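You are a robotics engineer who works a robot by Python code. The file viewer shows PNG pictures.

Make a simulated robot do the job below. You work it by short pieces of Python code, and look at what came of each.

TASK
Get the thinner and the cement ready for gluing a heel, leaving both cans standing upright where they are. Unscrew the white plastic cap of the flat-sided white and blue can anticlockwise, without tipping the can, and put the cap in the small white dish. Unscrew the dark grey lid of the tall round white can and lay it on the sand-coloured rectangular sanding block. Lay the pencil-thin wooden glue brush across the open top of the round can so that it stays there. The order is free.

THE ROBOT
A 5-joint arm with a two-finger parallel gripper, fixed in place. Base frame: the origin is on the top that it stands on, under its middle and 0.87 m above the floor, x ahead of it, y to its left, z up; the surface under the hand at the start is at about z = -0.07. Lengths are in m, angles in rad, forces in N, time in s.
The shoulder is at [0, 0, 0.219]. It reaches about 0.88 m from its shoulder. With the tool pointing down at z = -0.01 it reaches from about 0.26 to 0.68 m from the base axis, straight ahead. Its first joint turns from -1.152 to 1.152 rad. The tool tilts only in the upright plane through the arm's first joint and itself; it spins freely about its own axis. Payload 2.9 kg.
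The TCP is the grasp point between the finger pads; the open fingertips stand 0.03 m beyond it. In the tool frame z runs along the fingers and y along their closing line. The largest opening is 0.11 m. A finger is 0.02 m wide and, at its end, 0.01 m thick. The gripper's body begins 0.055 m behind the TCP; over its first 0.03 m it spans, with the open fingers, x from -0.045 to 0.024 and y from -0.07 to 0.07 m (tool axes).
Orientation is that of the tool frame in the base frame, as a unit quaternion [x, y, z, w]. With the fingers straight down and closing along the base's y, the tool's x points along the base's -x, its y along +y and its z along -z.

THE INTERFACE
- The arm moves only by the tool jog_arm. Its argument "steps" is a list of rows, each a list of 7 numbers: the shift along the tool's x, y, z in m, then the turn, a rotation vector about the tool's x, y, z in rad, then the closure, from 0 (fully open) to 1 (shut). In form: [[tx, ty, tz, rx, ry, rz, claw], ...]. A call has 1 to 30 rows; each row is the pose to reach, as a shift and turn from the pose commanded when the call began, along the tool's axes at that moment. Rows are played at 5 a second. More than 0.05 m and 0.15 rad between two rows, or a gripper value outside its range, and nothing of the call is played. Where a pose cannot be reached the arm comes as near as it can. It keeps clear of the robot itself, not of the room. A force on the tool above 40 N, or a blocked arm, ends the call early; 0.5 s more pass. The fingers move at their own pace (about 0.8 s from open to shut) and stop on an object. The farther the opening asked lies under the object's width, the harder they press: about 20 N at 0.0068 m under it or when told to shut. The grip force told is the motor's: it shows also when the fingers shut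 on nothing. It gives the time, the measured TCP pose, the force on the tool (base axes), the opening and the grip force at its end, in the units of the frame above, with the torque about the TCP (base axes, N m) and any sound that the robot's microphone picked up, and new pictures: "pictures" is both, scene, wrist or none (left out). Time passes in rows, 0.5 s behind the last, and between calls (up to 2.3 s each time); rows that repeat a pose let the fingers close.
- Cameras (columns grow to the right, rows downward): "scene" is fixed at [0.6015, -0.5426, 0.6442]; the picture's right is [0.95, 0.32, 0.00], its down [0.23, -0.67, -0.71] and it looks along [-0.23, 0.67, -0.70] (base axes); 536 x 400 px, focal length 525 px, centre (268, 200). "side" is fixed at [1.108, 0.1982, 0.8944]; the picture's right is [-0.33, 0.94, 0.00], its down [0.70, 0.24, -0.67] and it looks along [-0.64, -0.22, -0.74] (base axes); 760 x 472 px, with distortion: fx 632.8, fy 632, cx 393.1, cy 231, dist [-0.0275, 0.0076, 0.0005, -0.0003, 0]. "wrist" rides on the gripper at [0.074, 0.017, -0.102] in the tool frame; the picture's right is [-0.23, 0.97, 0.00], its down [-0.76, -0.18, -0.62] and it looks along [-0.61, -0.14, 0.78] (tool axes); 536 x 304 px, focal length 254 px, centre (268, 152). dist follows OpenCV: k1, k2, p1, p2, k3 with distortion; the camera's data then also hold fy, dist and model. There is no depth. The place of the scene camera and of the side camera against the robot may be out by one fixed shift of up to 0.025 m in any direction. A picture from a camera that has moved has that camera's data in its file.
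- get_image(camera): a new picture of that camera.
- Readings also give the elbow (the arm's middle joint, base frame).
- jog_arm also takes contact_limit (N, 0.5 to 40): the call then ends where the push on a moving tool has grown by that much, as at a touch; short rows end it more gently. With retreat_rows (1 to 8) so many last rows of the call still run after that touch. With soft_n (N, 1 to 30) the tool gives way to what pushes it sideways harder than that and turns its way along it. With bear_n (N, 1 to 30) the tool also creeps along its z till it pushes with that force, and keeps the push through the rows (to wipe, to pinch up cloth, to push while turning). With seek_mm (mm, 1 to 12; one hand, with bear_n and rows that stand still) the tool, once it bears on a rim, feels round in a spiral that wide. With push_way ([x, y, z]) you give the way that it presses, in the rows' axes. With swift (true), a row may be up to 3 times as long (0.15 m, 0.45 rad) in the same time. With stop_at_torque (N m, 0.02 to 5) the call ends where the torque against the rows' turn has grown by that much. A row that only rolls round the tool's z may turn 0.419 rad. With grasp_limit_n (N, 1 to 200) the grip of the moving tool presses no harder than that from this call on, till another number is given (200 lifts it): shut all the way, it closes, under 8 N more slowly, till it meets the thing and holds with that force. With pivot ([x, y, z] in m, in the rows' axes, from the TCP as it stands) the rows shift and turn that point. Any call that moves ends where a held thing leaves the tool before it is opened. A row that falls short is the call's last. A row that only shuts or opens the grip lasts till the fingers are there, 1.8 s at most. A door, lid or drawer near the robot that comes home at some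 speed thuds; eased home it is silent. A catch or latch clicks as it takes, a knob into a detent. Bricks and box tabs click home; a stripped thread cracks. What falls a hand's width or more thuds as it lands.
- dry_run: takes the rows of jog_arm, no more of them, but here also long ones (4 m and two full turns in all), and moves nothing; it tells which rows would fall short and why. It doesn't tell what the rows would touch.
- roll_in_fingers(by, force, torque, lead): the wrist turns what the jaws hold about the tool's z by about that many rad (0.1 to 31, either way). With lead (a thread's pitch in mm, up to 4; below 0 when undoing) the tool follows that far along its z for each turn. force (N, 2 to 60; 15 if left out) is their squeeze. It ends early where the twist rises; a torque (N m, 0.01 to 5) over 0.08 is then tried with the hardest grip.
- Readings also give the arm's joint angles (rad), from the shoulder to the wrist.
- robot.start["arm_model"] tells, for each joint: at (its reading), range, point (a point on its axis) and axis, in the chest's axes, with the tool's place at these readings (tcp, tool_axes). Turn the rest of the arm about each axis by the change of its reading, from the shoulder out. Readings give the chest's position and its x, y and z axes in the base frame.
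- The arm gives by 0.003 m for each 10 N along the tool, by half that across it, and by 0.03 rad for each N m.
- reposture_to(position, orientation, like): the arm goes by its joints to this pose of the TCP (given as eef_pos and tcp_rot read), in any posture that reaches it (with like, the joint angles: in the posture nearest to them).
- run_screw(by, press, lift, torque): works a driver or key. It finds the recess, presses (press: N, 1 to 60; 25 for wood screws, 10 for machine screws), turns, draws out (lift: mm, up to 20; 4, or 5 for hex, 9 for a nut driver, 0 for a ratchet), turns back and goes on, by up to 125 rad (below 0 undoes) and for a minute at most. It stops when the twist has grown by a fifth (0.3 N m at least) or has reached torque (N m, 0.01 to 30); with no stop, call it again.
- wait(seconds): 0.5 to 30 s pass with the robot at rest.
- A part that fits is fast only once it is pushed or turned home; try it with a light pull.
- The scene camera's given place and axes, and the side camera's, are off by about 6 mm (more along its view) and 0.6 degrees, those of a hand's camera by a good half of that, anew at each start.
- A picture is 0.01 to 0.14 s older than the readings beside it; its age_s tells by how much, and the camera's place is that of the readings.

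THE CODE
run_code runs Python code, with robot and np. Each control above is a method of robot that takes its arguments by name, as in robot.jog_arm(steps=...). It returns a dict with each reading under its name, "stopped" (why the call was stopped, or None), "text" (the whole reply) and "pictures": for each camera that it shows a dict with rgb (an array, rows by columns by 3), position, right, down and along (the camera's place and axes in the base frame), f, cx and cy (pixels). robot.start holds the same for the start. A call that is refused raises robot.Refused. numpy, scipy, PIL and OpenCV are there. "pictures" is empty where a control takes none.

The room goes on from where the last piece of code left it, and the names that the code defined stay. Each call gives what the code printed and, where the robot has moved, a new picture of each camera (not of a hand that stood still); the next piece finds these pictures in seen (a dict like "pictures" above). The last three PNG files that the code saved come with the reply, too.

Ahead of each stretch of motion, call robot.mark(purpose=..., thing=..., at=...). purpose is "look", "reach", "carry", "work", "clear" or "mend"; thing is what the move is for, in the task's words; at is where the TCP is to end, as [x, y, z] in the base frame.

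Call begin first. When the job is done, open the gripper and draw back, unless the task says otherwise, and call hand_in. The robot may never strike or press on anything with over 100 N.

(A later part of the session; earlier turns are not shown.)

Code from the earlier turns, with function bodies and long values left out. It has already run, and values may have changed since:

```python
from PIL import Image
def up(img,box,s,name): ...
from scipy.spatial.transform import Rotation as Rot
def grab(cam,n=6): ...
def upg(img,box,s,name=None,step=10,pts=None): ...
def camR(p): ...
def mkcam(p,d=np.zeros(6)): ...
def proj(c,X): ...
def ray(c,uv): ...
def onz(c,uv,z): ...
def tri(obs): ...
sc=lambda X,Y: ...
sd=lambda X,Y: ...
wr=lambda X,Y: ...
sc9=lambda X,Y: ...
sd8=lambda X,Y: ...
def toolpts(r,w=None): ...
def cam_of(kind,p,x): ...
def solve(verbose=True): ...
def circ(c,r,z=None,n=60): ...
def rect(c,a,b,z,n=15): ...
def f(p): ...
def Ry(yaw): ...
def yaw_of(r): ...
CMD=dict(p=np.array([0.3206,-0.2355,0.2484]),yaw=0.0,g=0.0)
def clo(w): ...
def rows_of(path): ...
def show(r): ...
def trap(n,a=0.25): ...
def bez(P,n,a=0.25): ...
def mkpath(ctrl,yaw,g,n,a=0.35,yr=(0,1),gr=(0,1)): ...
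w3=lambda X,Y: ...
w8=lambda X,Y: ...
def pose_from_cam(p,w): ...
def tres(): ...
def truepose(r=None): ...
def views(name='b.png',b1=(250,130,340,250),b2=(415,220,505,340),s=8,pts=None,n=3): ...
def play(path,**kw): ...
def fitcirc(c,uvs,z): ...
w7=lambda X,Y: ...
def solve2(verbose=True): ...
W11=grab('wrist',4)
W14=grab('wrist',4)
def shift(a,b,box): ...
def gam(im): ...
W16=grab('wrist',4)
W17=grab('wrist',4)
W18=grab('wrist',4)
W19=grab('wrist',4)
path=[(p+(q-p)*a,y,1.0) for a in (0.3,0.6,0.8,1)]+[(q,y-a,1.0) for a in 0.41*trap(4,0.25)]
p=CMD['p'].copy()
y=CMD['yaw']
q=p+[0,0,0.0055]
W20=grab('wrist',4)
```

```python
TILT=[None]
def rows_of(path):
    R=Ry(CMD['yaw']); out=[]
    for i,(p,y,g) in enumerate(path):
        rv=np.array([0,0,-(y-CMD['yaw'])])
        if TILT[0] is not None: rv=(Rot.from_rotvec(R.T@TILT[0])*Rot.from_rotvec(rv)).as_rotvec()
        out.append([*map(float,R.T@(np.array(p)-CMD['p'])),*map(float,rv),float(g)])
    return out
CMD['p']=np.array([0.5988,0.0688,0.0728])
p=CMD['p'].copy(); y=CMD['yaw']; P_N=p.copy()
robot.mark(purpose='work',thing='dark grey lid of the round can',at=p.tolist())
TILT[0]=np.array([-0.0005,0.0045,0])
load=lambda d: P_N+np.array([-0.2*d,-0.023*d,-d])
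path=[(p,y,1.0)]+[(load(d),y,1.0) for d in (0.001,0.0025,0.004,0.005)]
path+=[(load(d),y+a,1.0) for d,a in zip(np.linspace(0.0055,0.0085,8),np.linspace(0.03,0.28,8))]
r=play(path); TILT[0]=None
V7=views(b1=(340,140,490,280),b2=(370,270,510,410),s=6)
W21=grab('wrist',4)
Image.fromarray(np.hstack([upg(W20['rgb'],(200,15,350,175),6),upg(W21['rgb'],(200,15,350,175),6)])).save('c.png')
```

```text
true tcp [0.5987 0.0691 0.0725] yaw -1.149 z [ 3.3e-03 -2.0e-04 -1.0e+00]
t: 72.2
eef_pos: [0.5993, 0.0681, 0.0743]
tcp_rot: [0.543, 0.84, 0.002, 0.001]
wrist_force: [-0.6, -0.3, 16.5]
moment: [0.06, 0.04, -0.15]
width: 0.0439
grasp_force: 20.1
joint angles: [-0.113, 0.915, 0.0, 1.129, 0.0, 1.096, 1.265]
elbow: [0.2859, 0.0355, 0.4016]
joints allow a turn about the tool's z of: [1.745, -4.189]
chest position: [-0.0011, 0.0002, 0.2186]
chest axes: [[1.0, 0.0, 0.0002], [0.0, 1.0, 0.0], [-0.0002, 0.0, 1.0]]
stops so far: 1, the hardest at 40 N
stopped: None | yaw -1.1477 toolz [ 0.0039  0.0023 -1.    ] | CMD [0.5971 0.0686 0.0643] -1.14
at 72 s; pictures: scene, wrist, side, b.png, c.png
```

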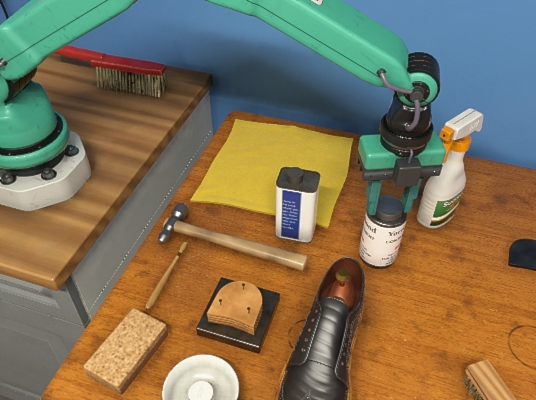

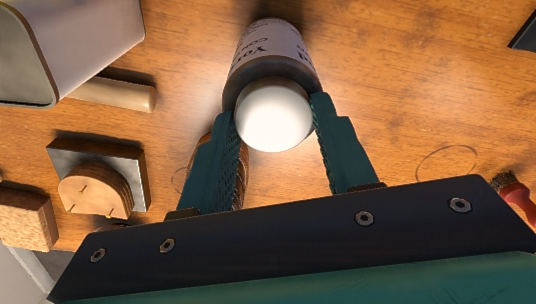

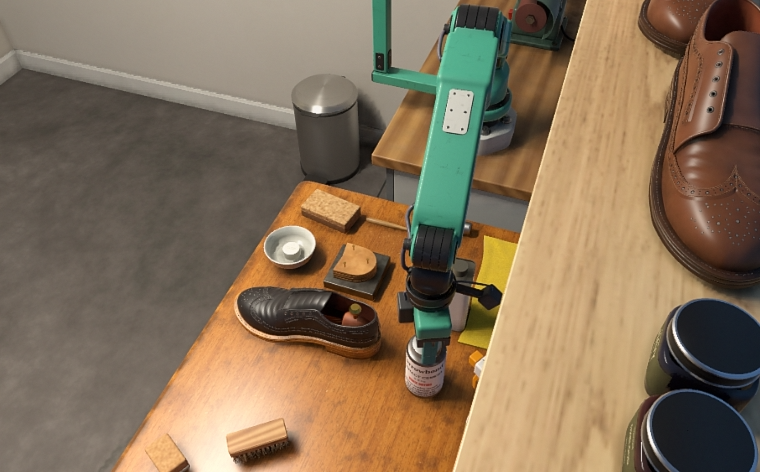

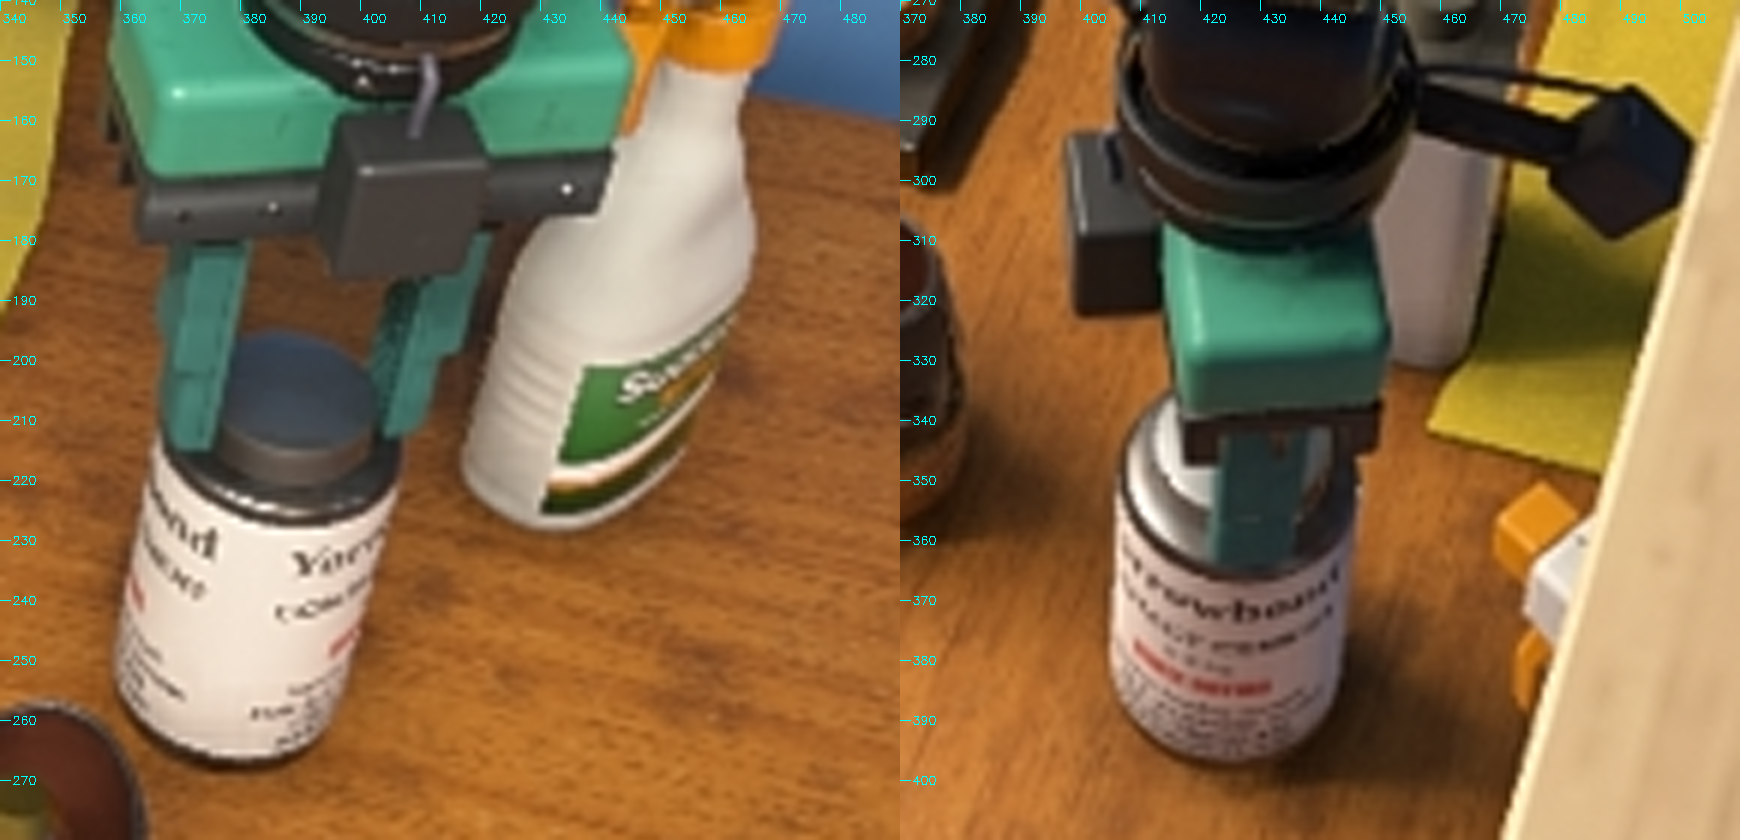

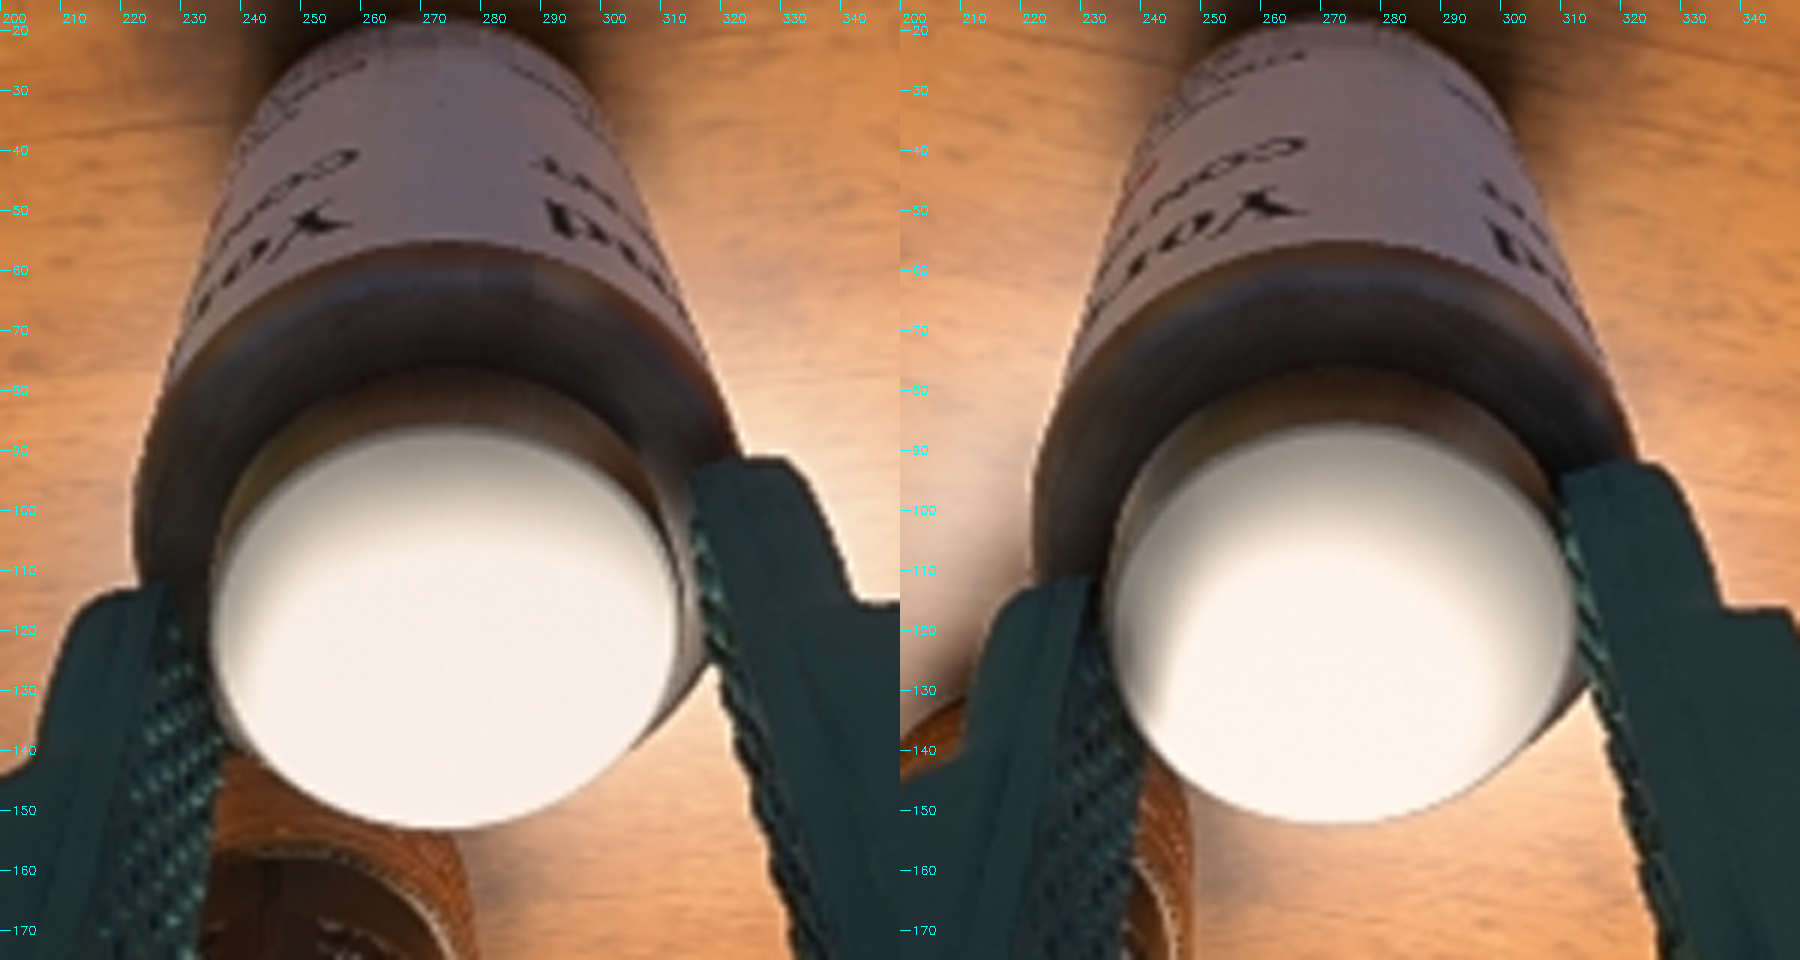

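```python
p=CMD['p'].copy(); y=CMD['yaw']
path=[(p+[0,0,0.0004*a],y+a,1.0) for a in 0.8*trap(7,0.15)]
r=play(path)
V8=views(b1=(340,140,490,280),b2=(370,270,510,410),s=6)
W22=grab('wrist',4)
Image.fromarray(np.hstack([upg(W21['rgb'],(200,15,350,175),6),upg(W22['rgb'],(200,15,350,175),6)])).save('c.png')
```

```text
true tcp [0.5999 0.0692 0.074 ] yaw -0.3463 z [ 0.0086  0.     -1.    ]
t: 74.0
eef_pos: [0.6006, 0.0692, 0.0747]
tcp_rot: [0.173, 0.985, 0.0, 0.005]
wrist_force: [1.3, 2.6, 15.0]
moment: [0.09, 0.01, -0.07]
width: 0.0439
grasp_force: 19.5
joint angles: [-0.115, 0.911, 0.0, 1.133, 0.0, 1.087, 0.463]
elbow: [0.2862, 0.0305, 0.4056]
joints allow a turn about the tool's z of: [2.443, -3.316]
chest position: [-0.0011, 0.0002, 0.2186]
chest axes: [[1.0, 0.0, 0.0002], [0.0, 1.0, 0.0], [-0.0002, 0.0, 1.0]]
stops so far: 1, the hardest at 40 N
stopped: None | yaw -0.3477 toolz [ 0.0098 -0.0017 -1.    ] | CMD [0.5971 0.0686 0.0646] -0.34
at 74 s; pictures: scene, wrist, side, b.png, c.png
```

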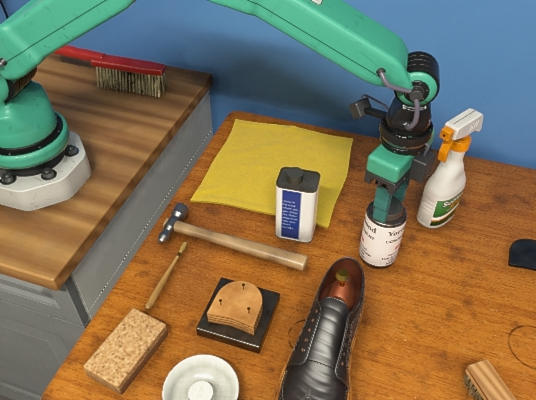

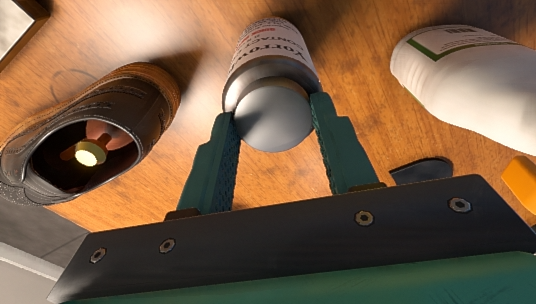

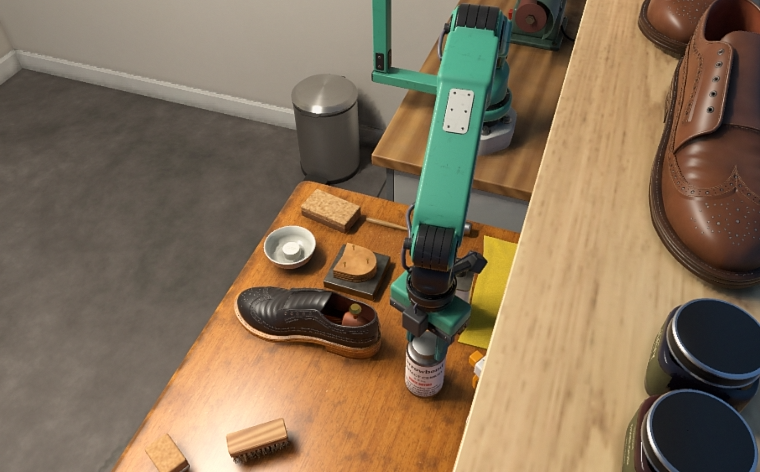

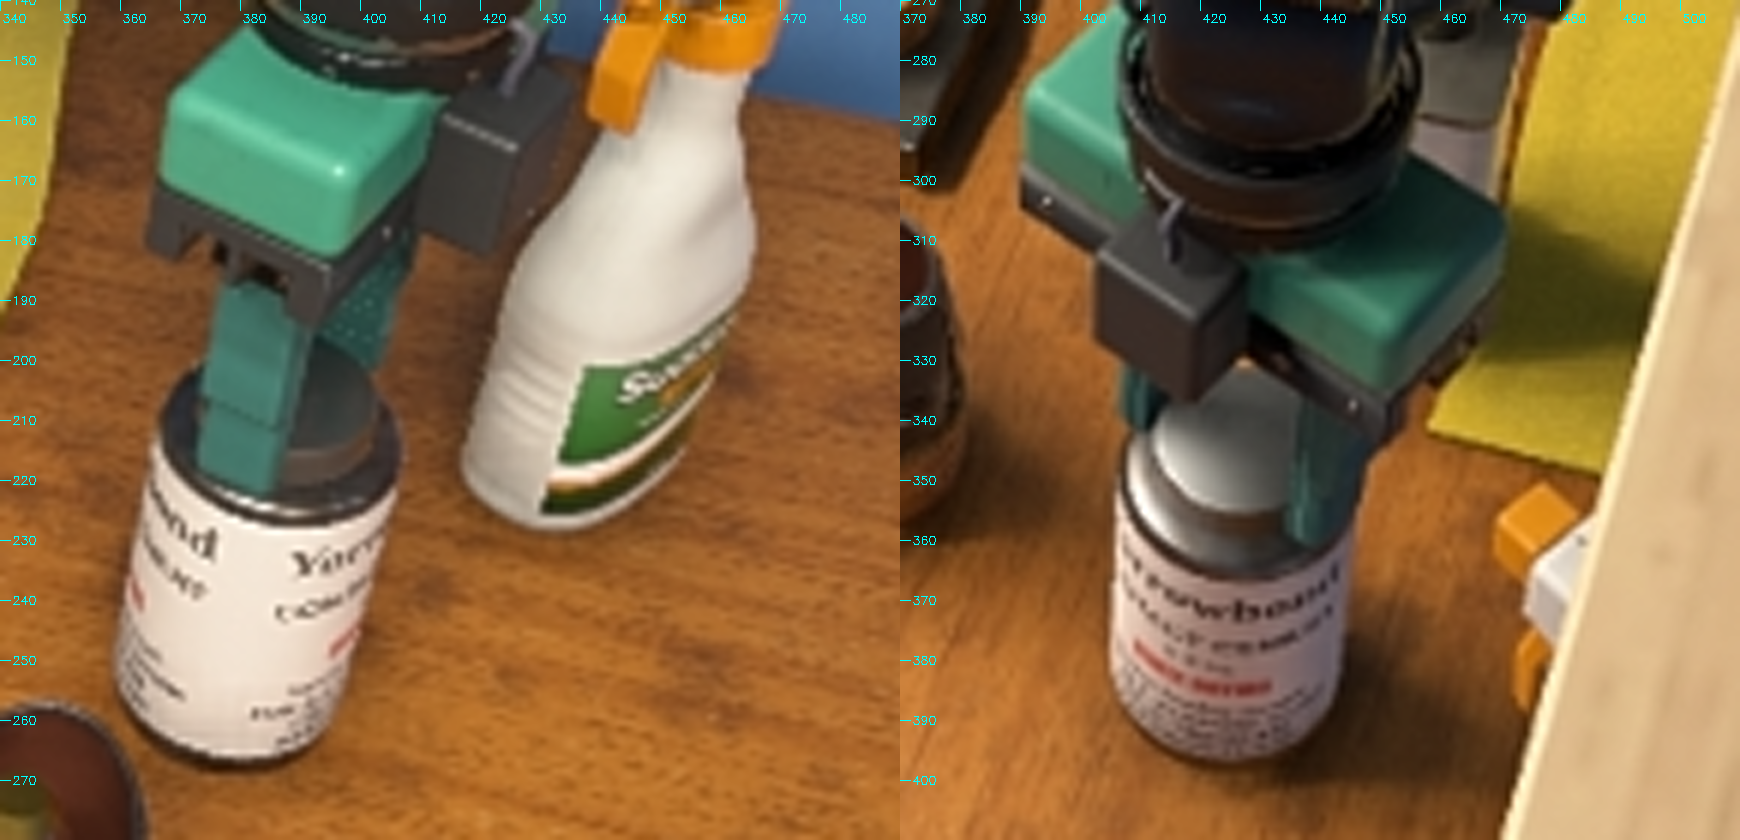

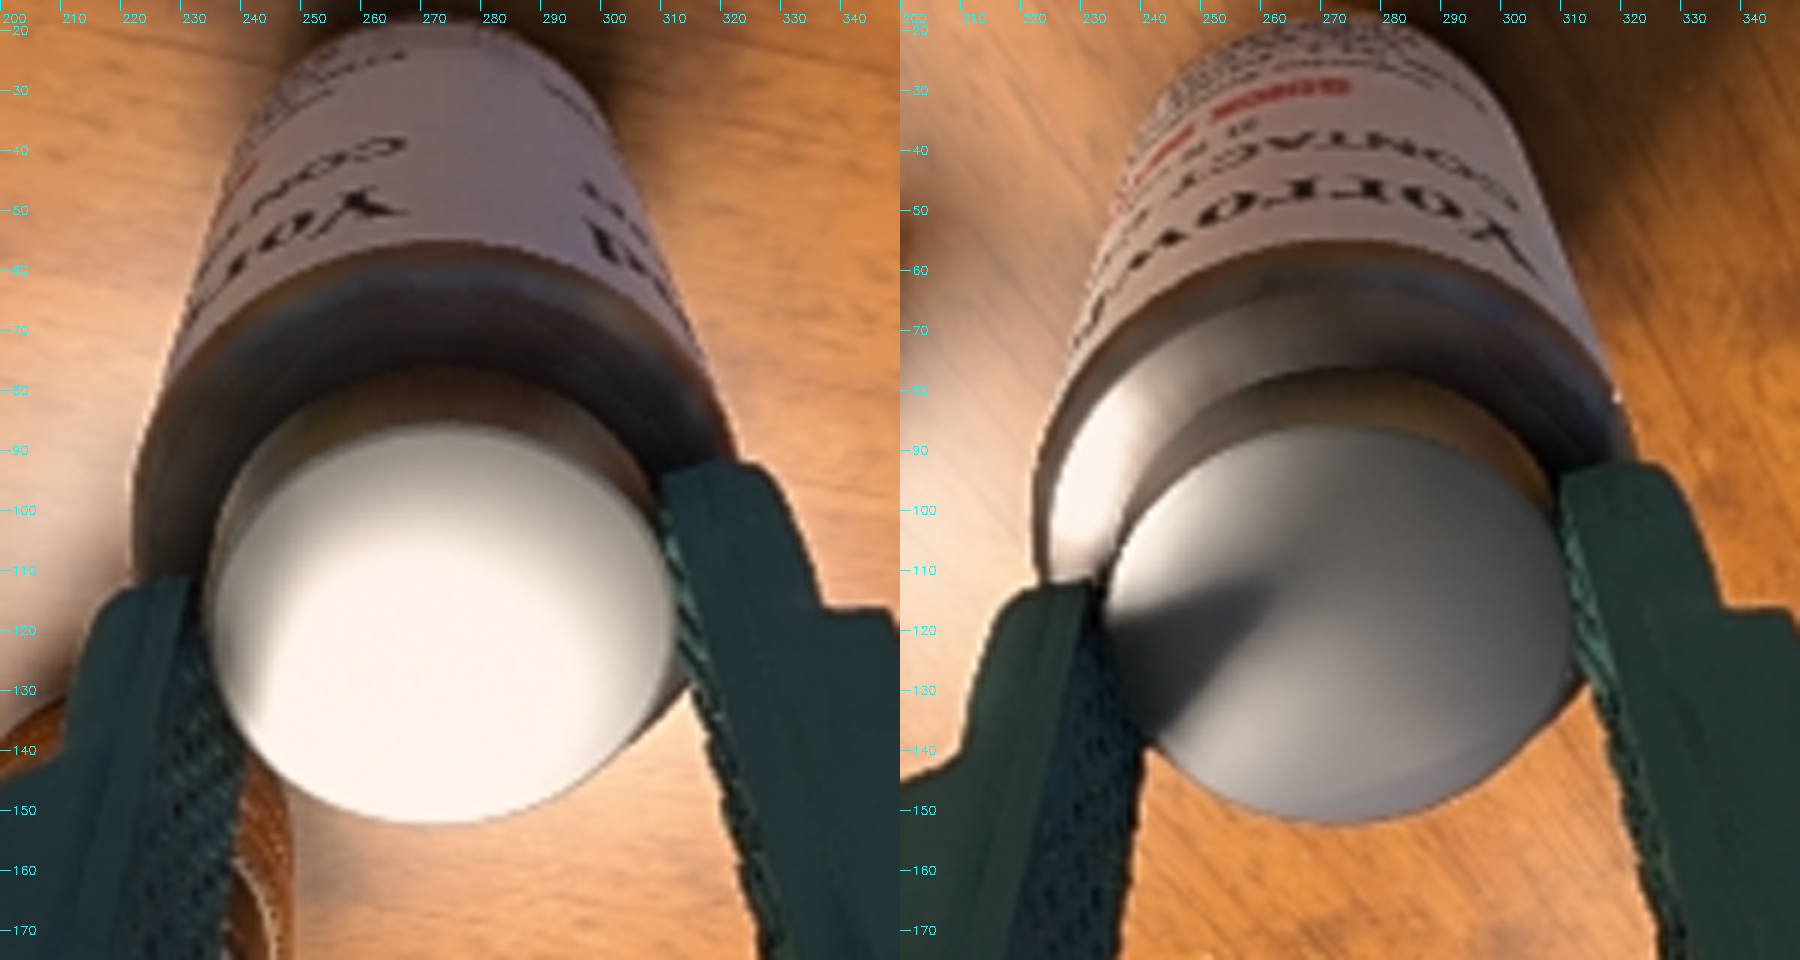

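```python
p=CMD['p'].copy(); y=CMD['yaw']; tot=3.03-y
path=[(p+np.array([0.001,0.0006,0.0022])*a,y+a*tot,1.0) for a in trap(12,0.15)]
r=play(path,stop_at_torque=0.15)
V9=views(b1=(340,140,490,280),b2=(370,270,510,410),s=6)
W23=grab('wrist',4)
Image.fromarray(np.hstack([upg(W22['rgb'],(200,15,350,175),6),upg(W23['rgb'],(200,15,350,175),6)])).save('c.png')
```

```text
true tcp [0.598  0.0696 0.0762] yaw 3.0229 z [ 2.e-04  5.e-04 -1.e+00]
t: 77.2
eef_pos: [0.5982, 0.0687, 0.076]
tcp_rot: [0.998, -0.059, 0.001, -0.001]
wrist_force: [-3.7, 0.2, 15.5]
moment: [-0.01, 0.05, -0.02]
width: 0.0442
grasp_force: 19.7
joint angles: [-0.115, 0.911, 0.0, 1.131, 0.0, 1.1, -2.908]
elbow: [0.2822, 0.0336, 0.4059]
joints allow a turn about the tool's z of: [5.76, 0.0]
chest position: [-0.0011, 0.0002, 0.2186]
chest axes: [[1.0, 0.0, 0.0002], [0.0, 1.0, 0.0], [-0.0002, 0.0, 1.0]]
stops so far: 1, the hardest at 40 N
stopped: None | yaw 3.0235 toolz [ 0.0021  0.0019 -1.    ] | CMD [0.5981 0.0692 0.0668] 3.03
at 77 s; pictures: scene, wrist, side, b.png, c.png
```

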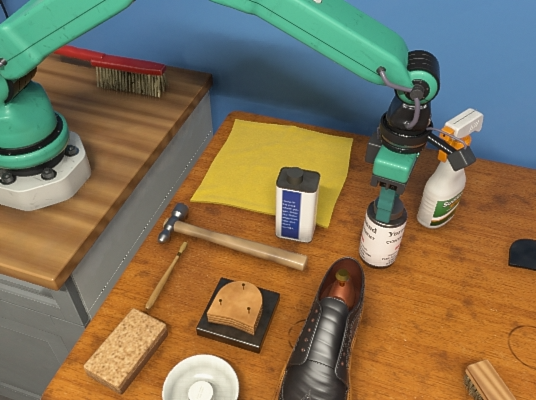

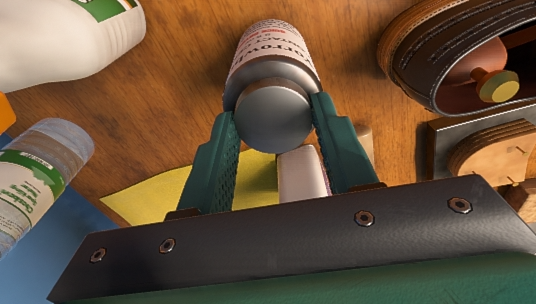

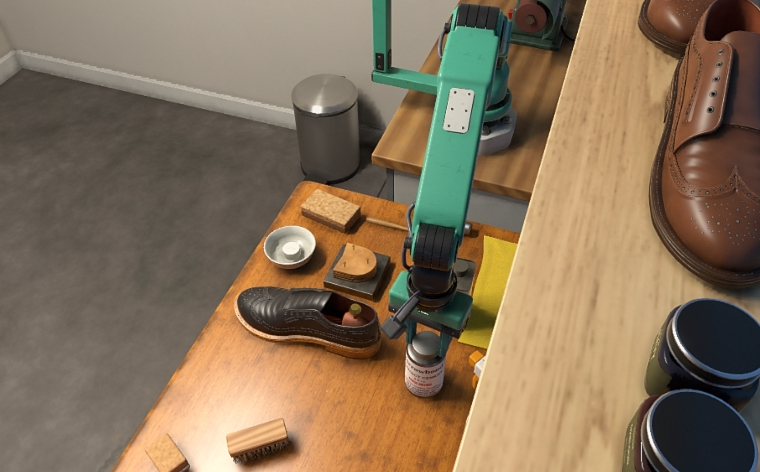

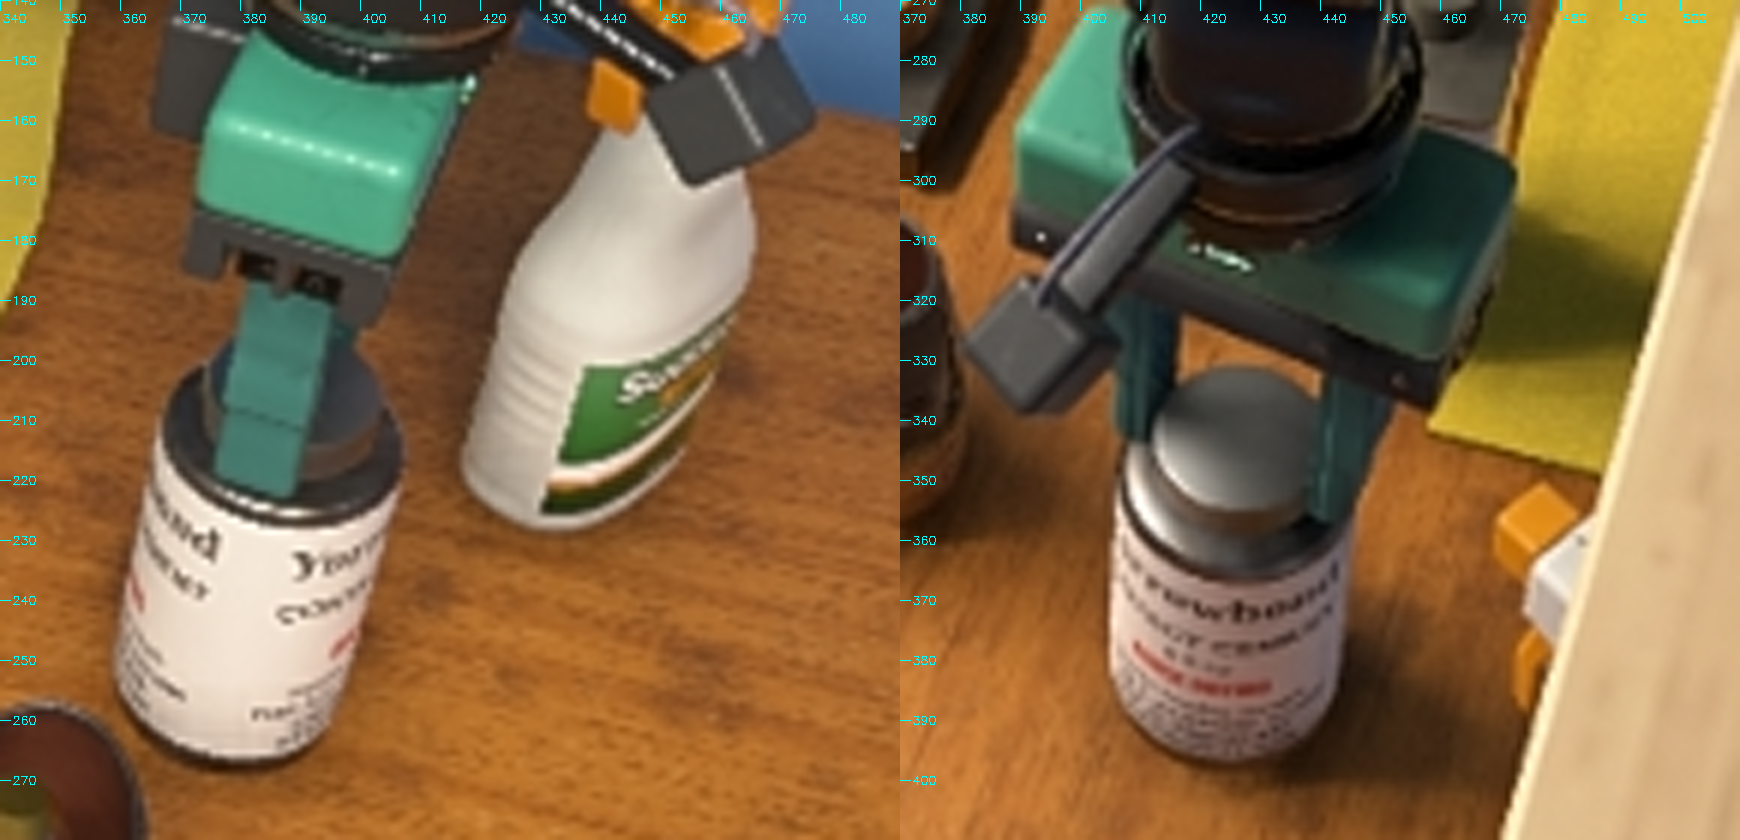

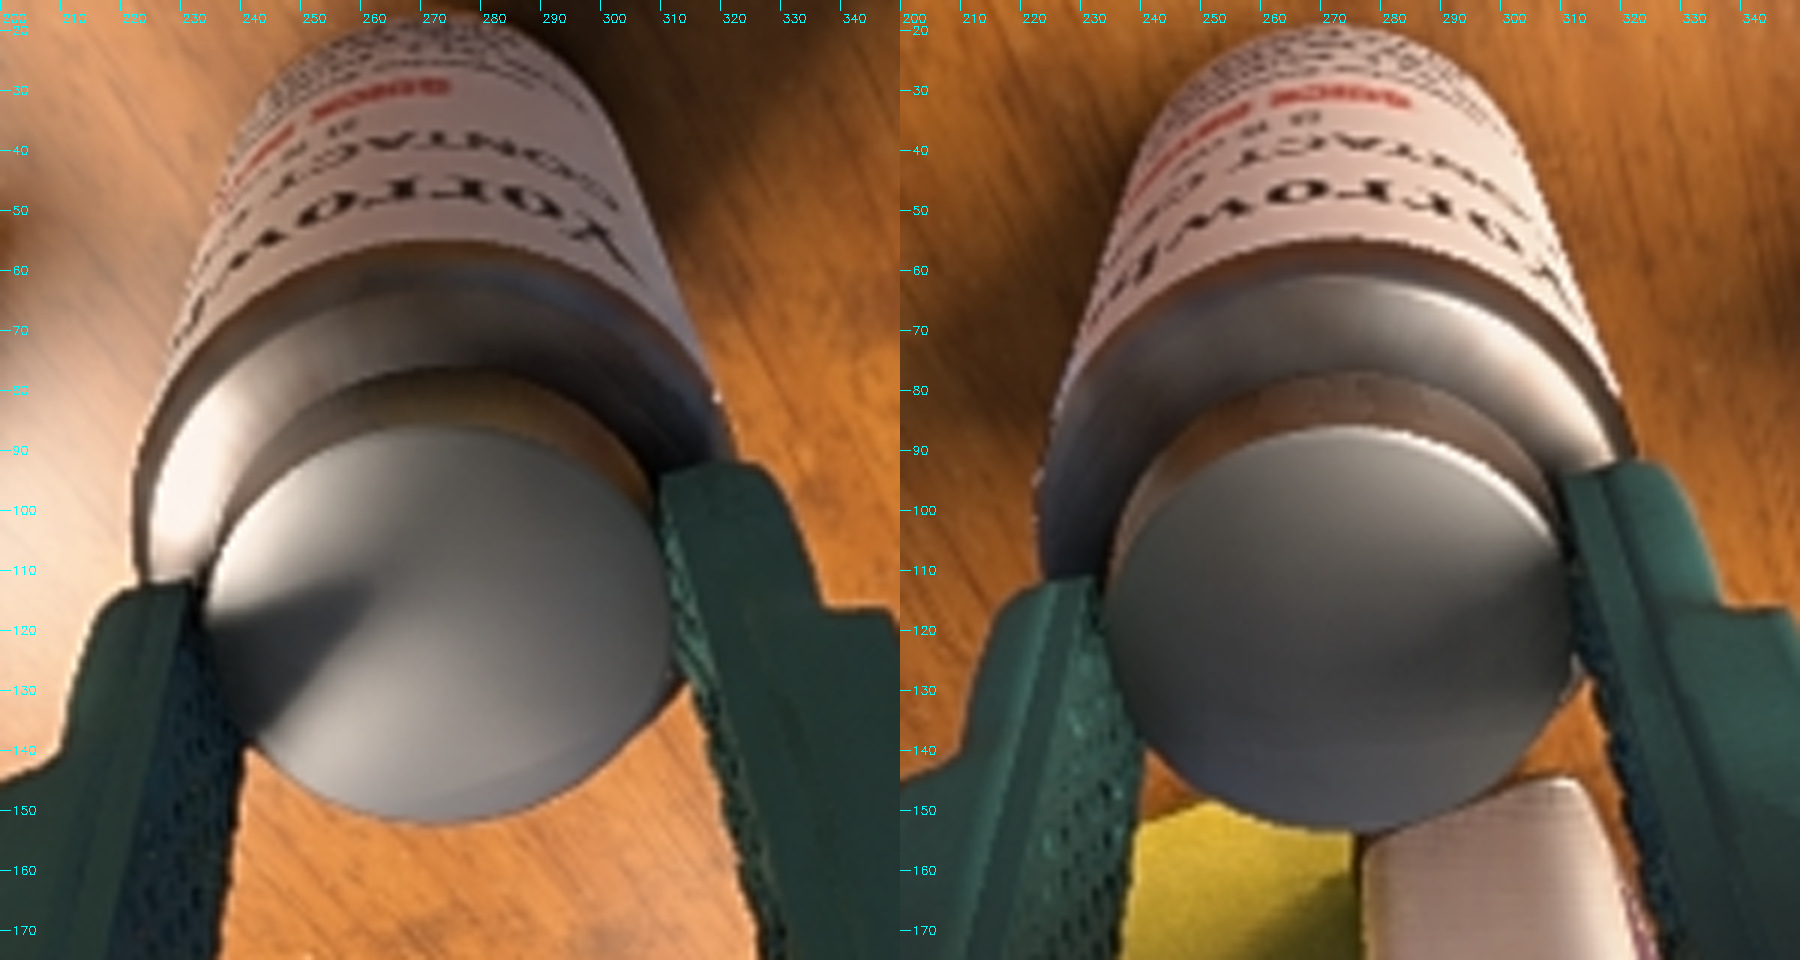

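```python
p=CMD['p'].copy(); y=CMD['yaw']; P_N=np.array([0.5988,0.0690,0.0745]); o=clo(0.055)
robot.mark(purpose='work',thing='dark grey lid of the round can',at=P_N.tolist())
path=[(p+(P_N-p)*a,y,1.0) for a in (0.5,0.9,1)]+[(P_N,y,o),(P_N,y-0.03,o)]+[(P_N,y-0.03-a,o) for a in 4.25*trap(12,0.13)]
print(np.abs(np.diff([a[1] for a in path])).max())
r=play(path)
W24=grab('wrist',4)
Image.fromarray(np.hstack([upg(W21['rgb'],(200,15,350,175),6),upg(W24['rgb'],(200,15,350,175),6)])).save('c.png')
```

```text
0.4070856230620459
true tcp [0.5989 0.0685 0.0746] yaw -1.255 z [-3.e-04  4.e-04 -1.e+00]
t: 81.6
eef_pos: [0.5993, 0.0697, 0.0749]
tcp_rot: [0.586, 0.81, 0.0, -0.001]
wrist_force: [-0.2, -0.3, 0.4]
moment: [0.0, -0.01, 0.0]
width: 0.0549
grasp_force: 0.1
joint angles: [-0.115, 0.915, 0.0, 1.124, 0.0, 1.105, 1.37]
elbow: [0.2869, 0.0321, 0.4028]
joints allow a turn about the tool's z of: [1.571, -4.363]
chest position: [-0.0011, 0.0002, 0.2186]
chest axes: [[1.0, 0.0, 0.0], [0.0, 1.0, 0.0], [0.0, 0.0, 1.0]]
stops so far: 1, the hardest at 40 N
stopped: None | yaw -1.2526 toolz [-0.0016  0.0012 -1.    ] | CMD [0.5988 0.069  0.0745] -1.25
at 82 s; pictures: scene, wrist, side, c.png
```

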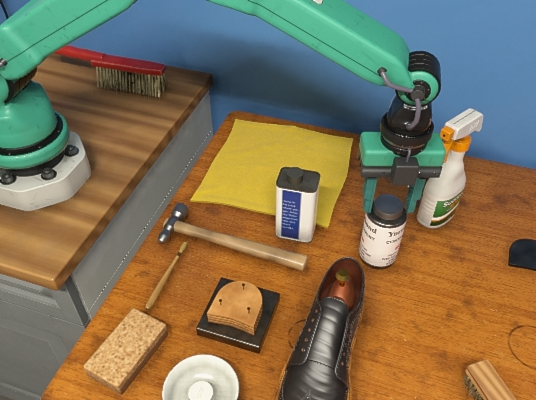

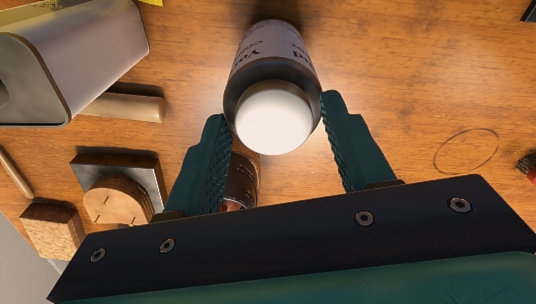

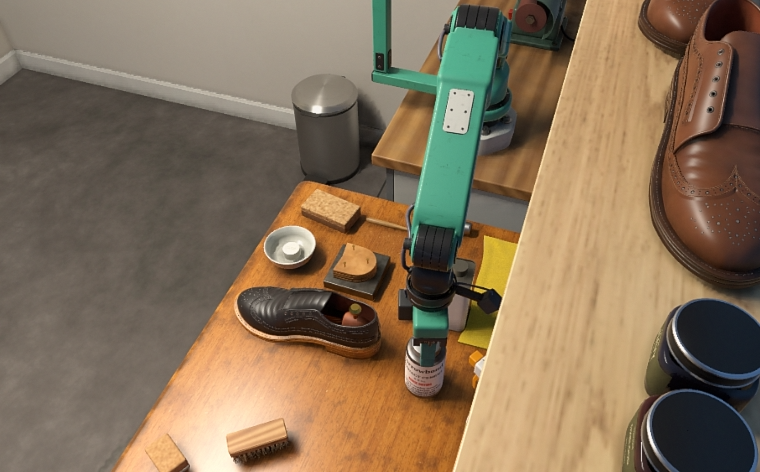

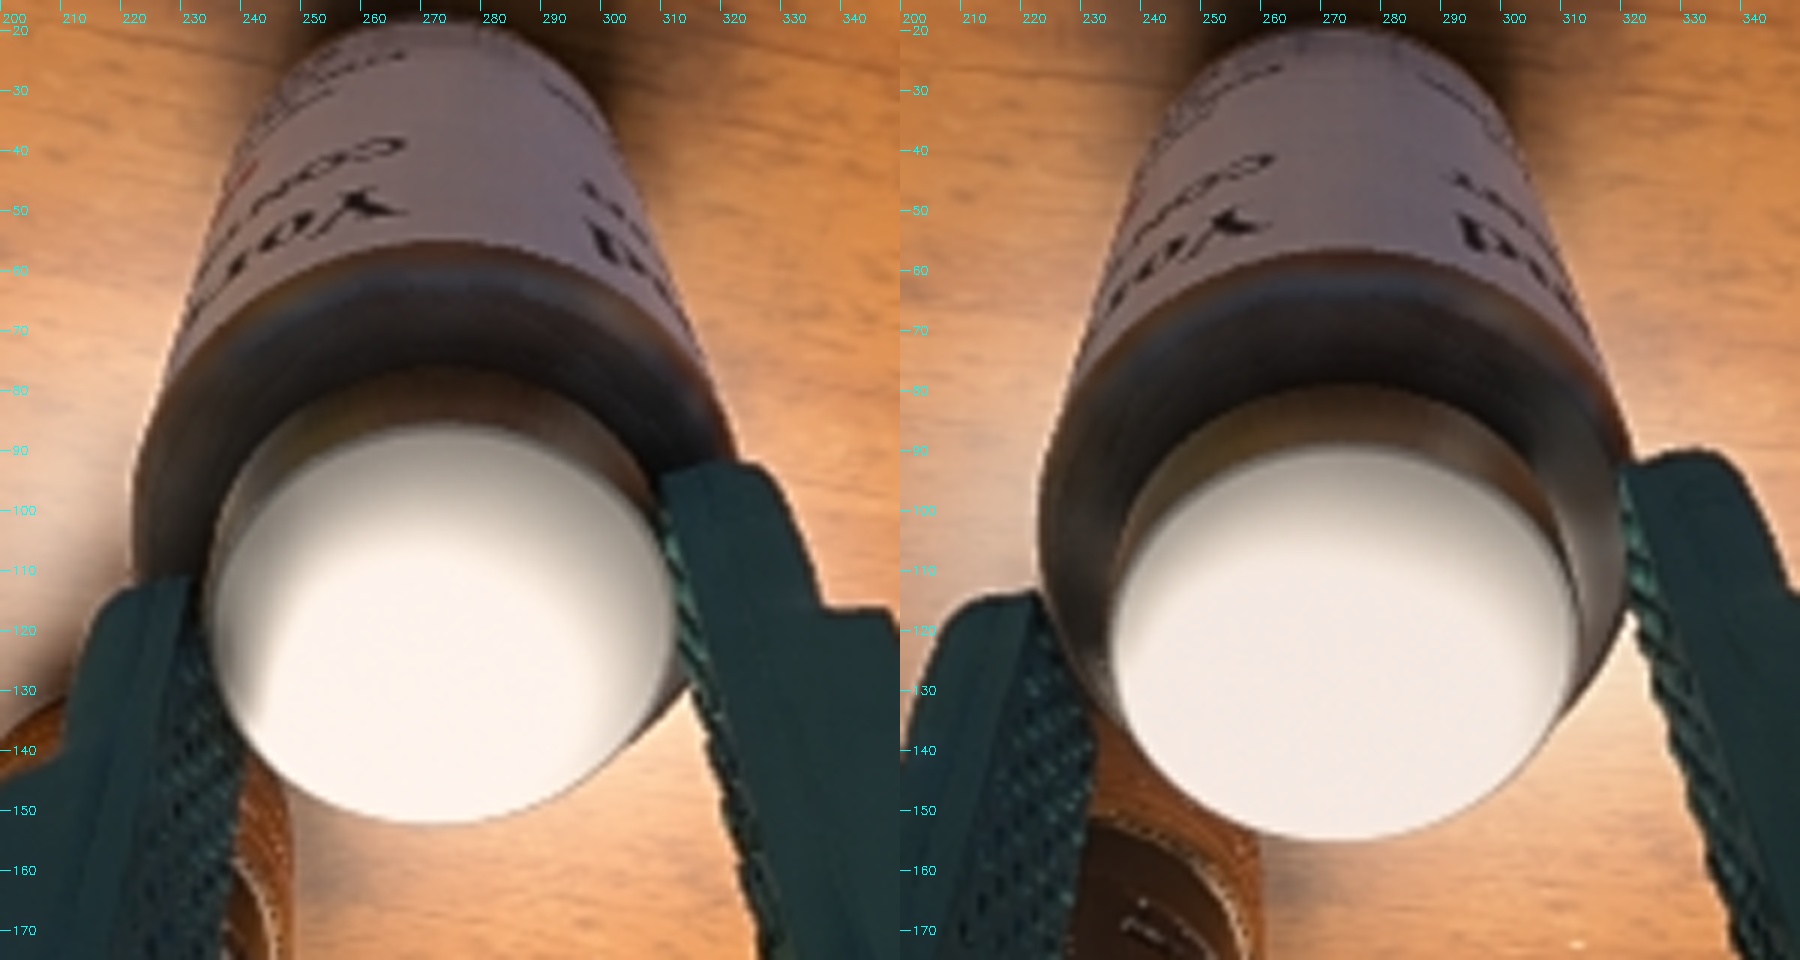

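```python
y=CMD['yaw']; P_N=CMD['p']+[0,-0.0005,0]
load=lambda d: P_N+np.array([-0.15*d,-0.02*d,-d])
path=[(P_N,y,clo(0.047)),(P_N,y,1.0)]+[(load(d),y,1.0) for d in (0.002,0.004,0.005)]
path+=[(load(0.005)+[0,0,0.0012*a],y+3.2*a,1.0) for a in trap(11,0.15)]
r=play(path,stop_at_torque=0.15)
V10=views(b1=(340,140,490,280),b2=(370,270,510,410),s=6,name='a.png')
W25=grab('wrist',4)
if not r['stopped']:
    p=CMD['p'].copy(); y=CMD['yaw']; q=P_N+[0,0,0.0045]
    r=play([(p+(q-p)*a,y,1.0) for a in (0.35,0.7,0.9,1)])
    V11=views(b1=(340,140,490,280),b2=(370,270,510,410),s=6)
    W26=grab('wrist',4)
    Image.fromarray(np.hstack([upg(W25['rgb'],(200,15,350,175),6),upg(W26['rgb'],(200,15,350,175),6)])).save('c.png')
```

```text
true tcp [0.5985 0.0694 0.0748] yaw 1.9415 z [ 0.0046 -0.0011 -1.    ]
t: 85.6
eef_pos: [0.5996, 0.0698, 0.0751]
tcp_rot: [0.825, -0.566, 0.001, -0.002]
wrist_force: [-0.4, 1.0, 6.5]
moment: [0.03, 0.11, -0.02]
width: 0.0443
grasp_force: 20.2
joint angles: [-0.115, 0.913, 0.0, 1.127, 0.0, 1.1, -1.824]
elbow: [0.2869, 0.0321, 0.4028]
joints allow a turn about the tool's z of: [4.712, -1.047]
chest position: [-0.0011, 0.0002, 0.2186]
chest axes: [[1.0, 0.0, 0.0001], [0.0, 1.0, 0.0], [-0.0001, 0.0, 1.0]]
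stops so far: 1, the hardest at 40 N
stopped: None | yaw 1.939 toolz [ 0.0039  0.0022 -1.    ] | CMD [0.598  0.0684 0.0707] 1.95
true tcp [0.598  0.0703 0.0789] yaw 1.9416 z [ 1.1e-03 -5.0e-04 -1.0e+00]
t: 87.0
eef_pos: [0.5974, 0.0685, 0.0813]
tcp_rot: [0.825, -0.565, 0.0, 0.0]
wrist_force: [0.6, -0.6, -0.3]
moment: [0.02, 0.02, 0.0]
width: 0.0443
grasp_force: 19.8
joint angles: [-0.115, 0.904, 0.0, 1.129, 0.0, 1.107, -1.827]
elbow: [0.281, 0.0327, 0.4063]
joints allow a turn about the tool's z of: [4.712, -1.047]
chest position: [-0.0011, 0.0002, 0.2186]
chest axes: [[1.0, 0.0, 0.0], [0.0, 1.0, 0.0], [0.0, 0.0, 1.0]]
stops so far: 1, the hardest at 40 N
stopped: None | yaw 1.9406 toolz [ 0. -0. -1.] | CMD [0.5988 0.0685 0.079 ] 1.95
at 87 s; pictures: scene, wrist, side, a.png, b.png, c.png
```

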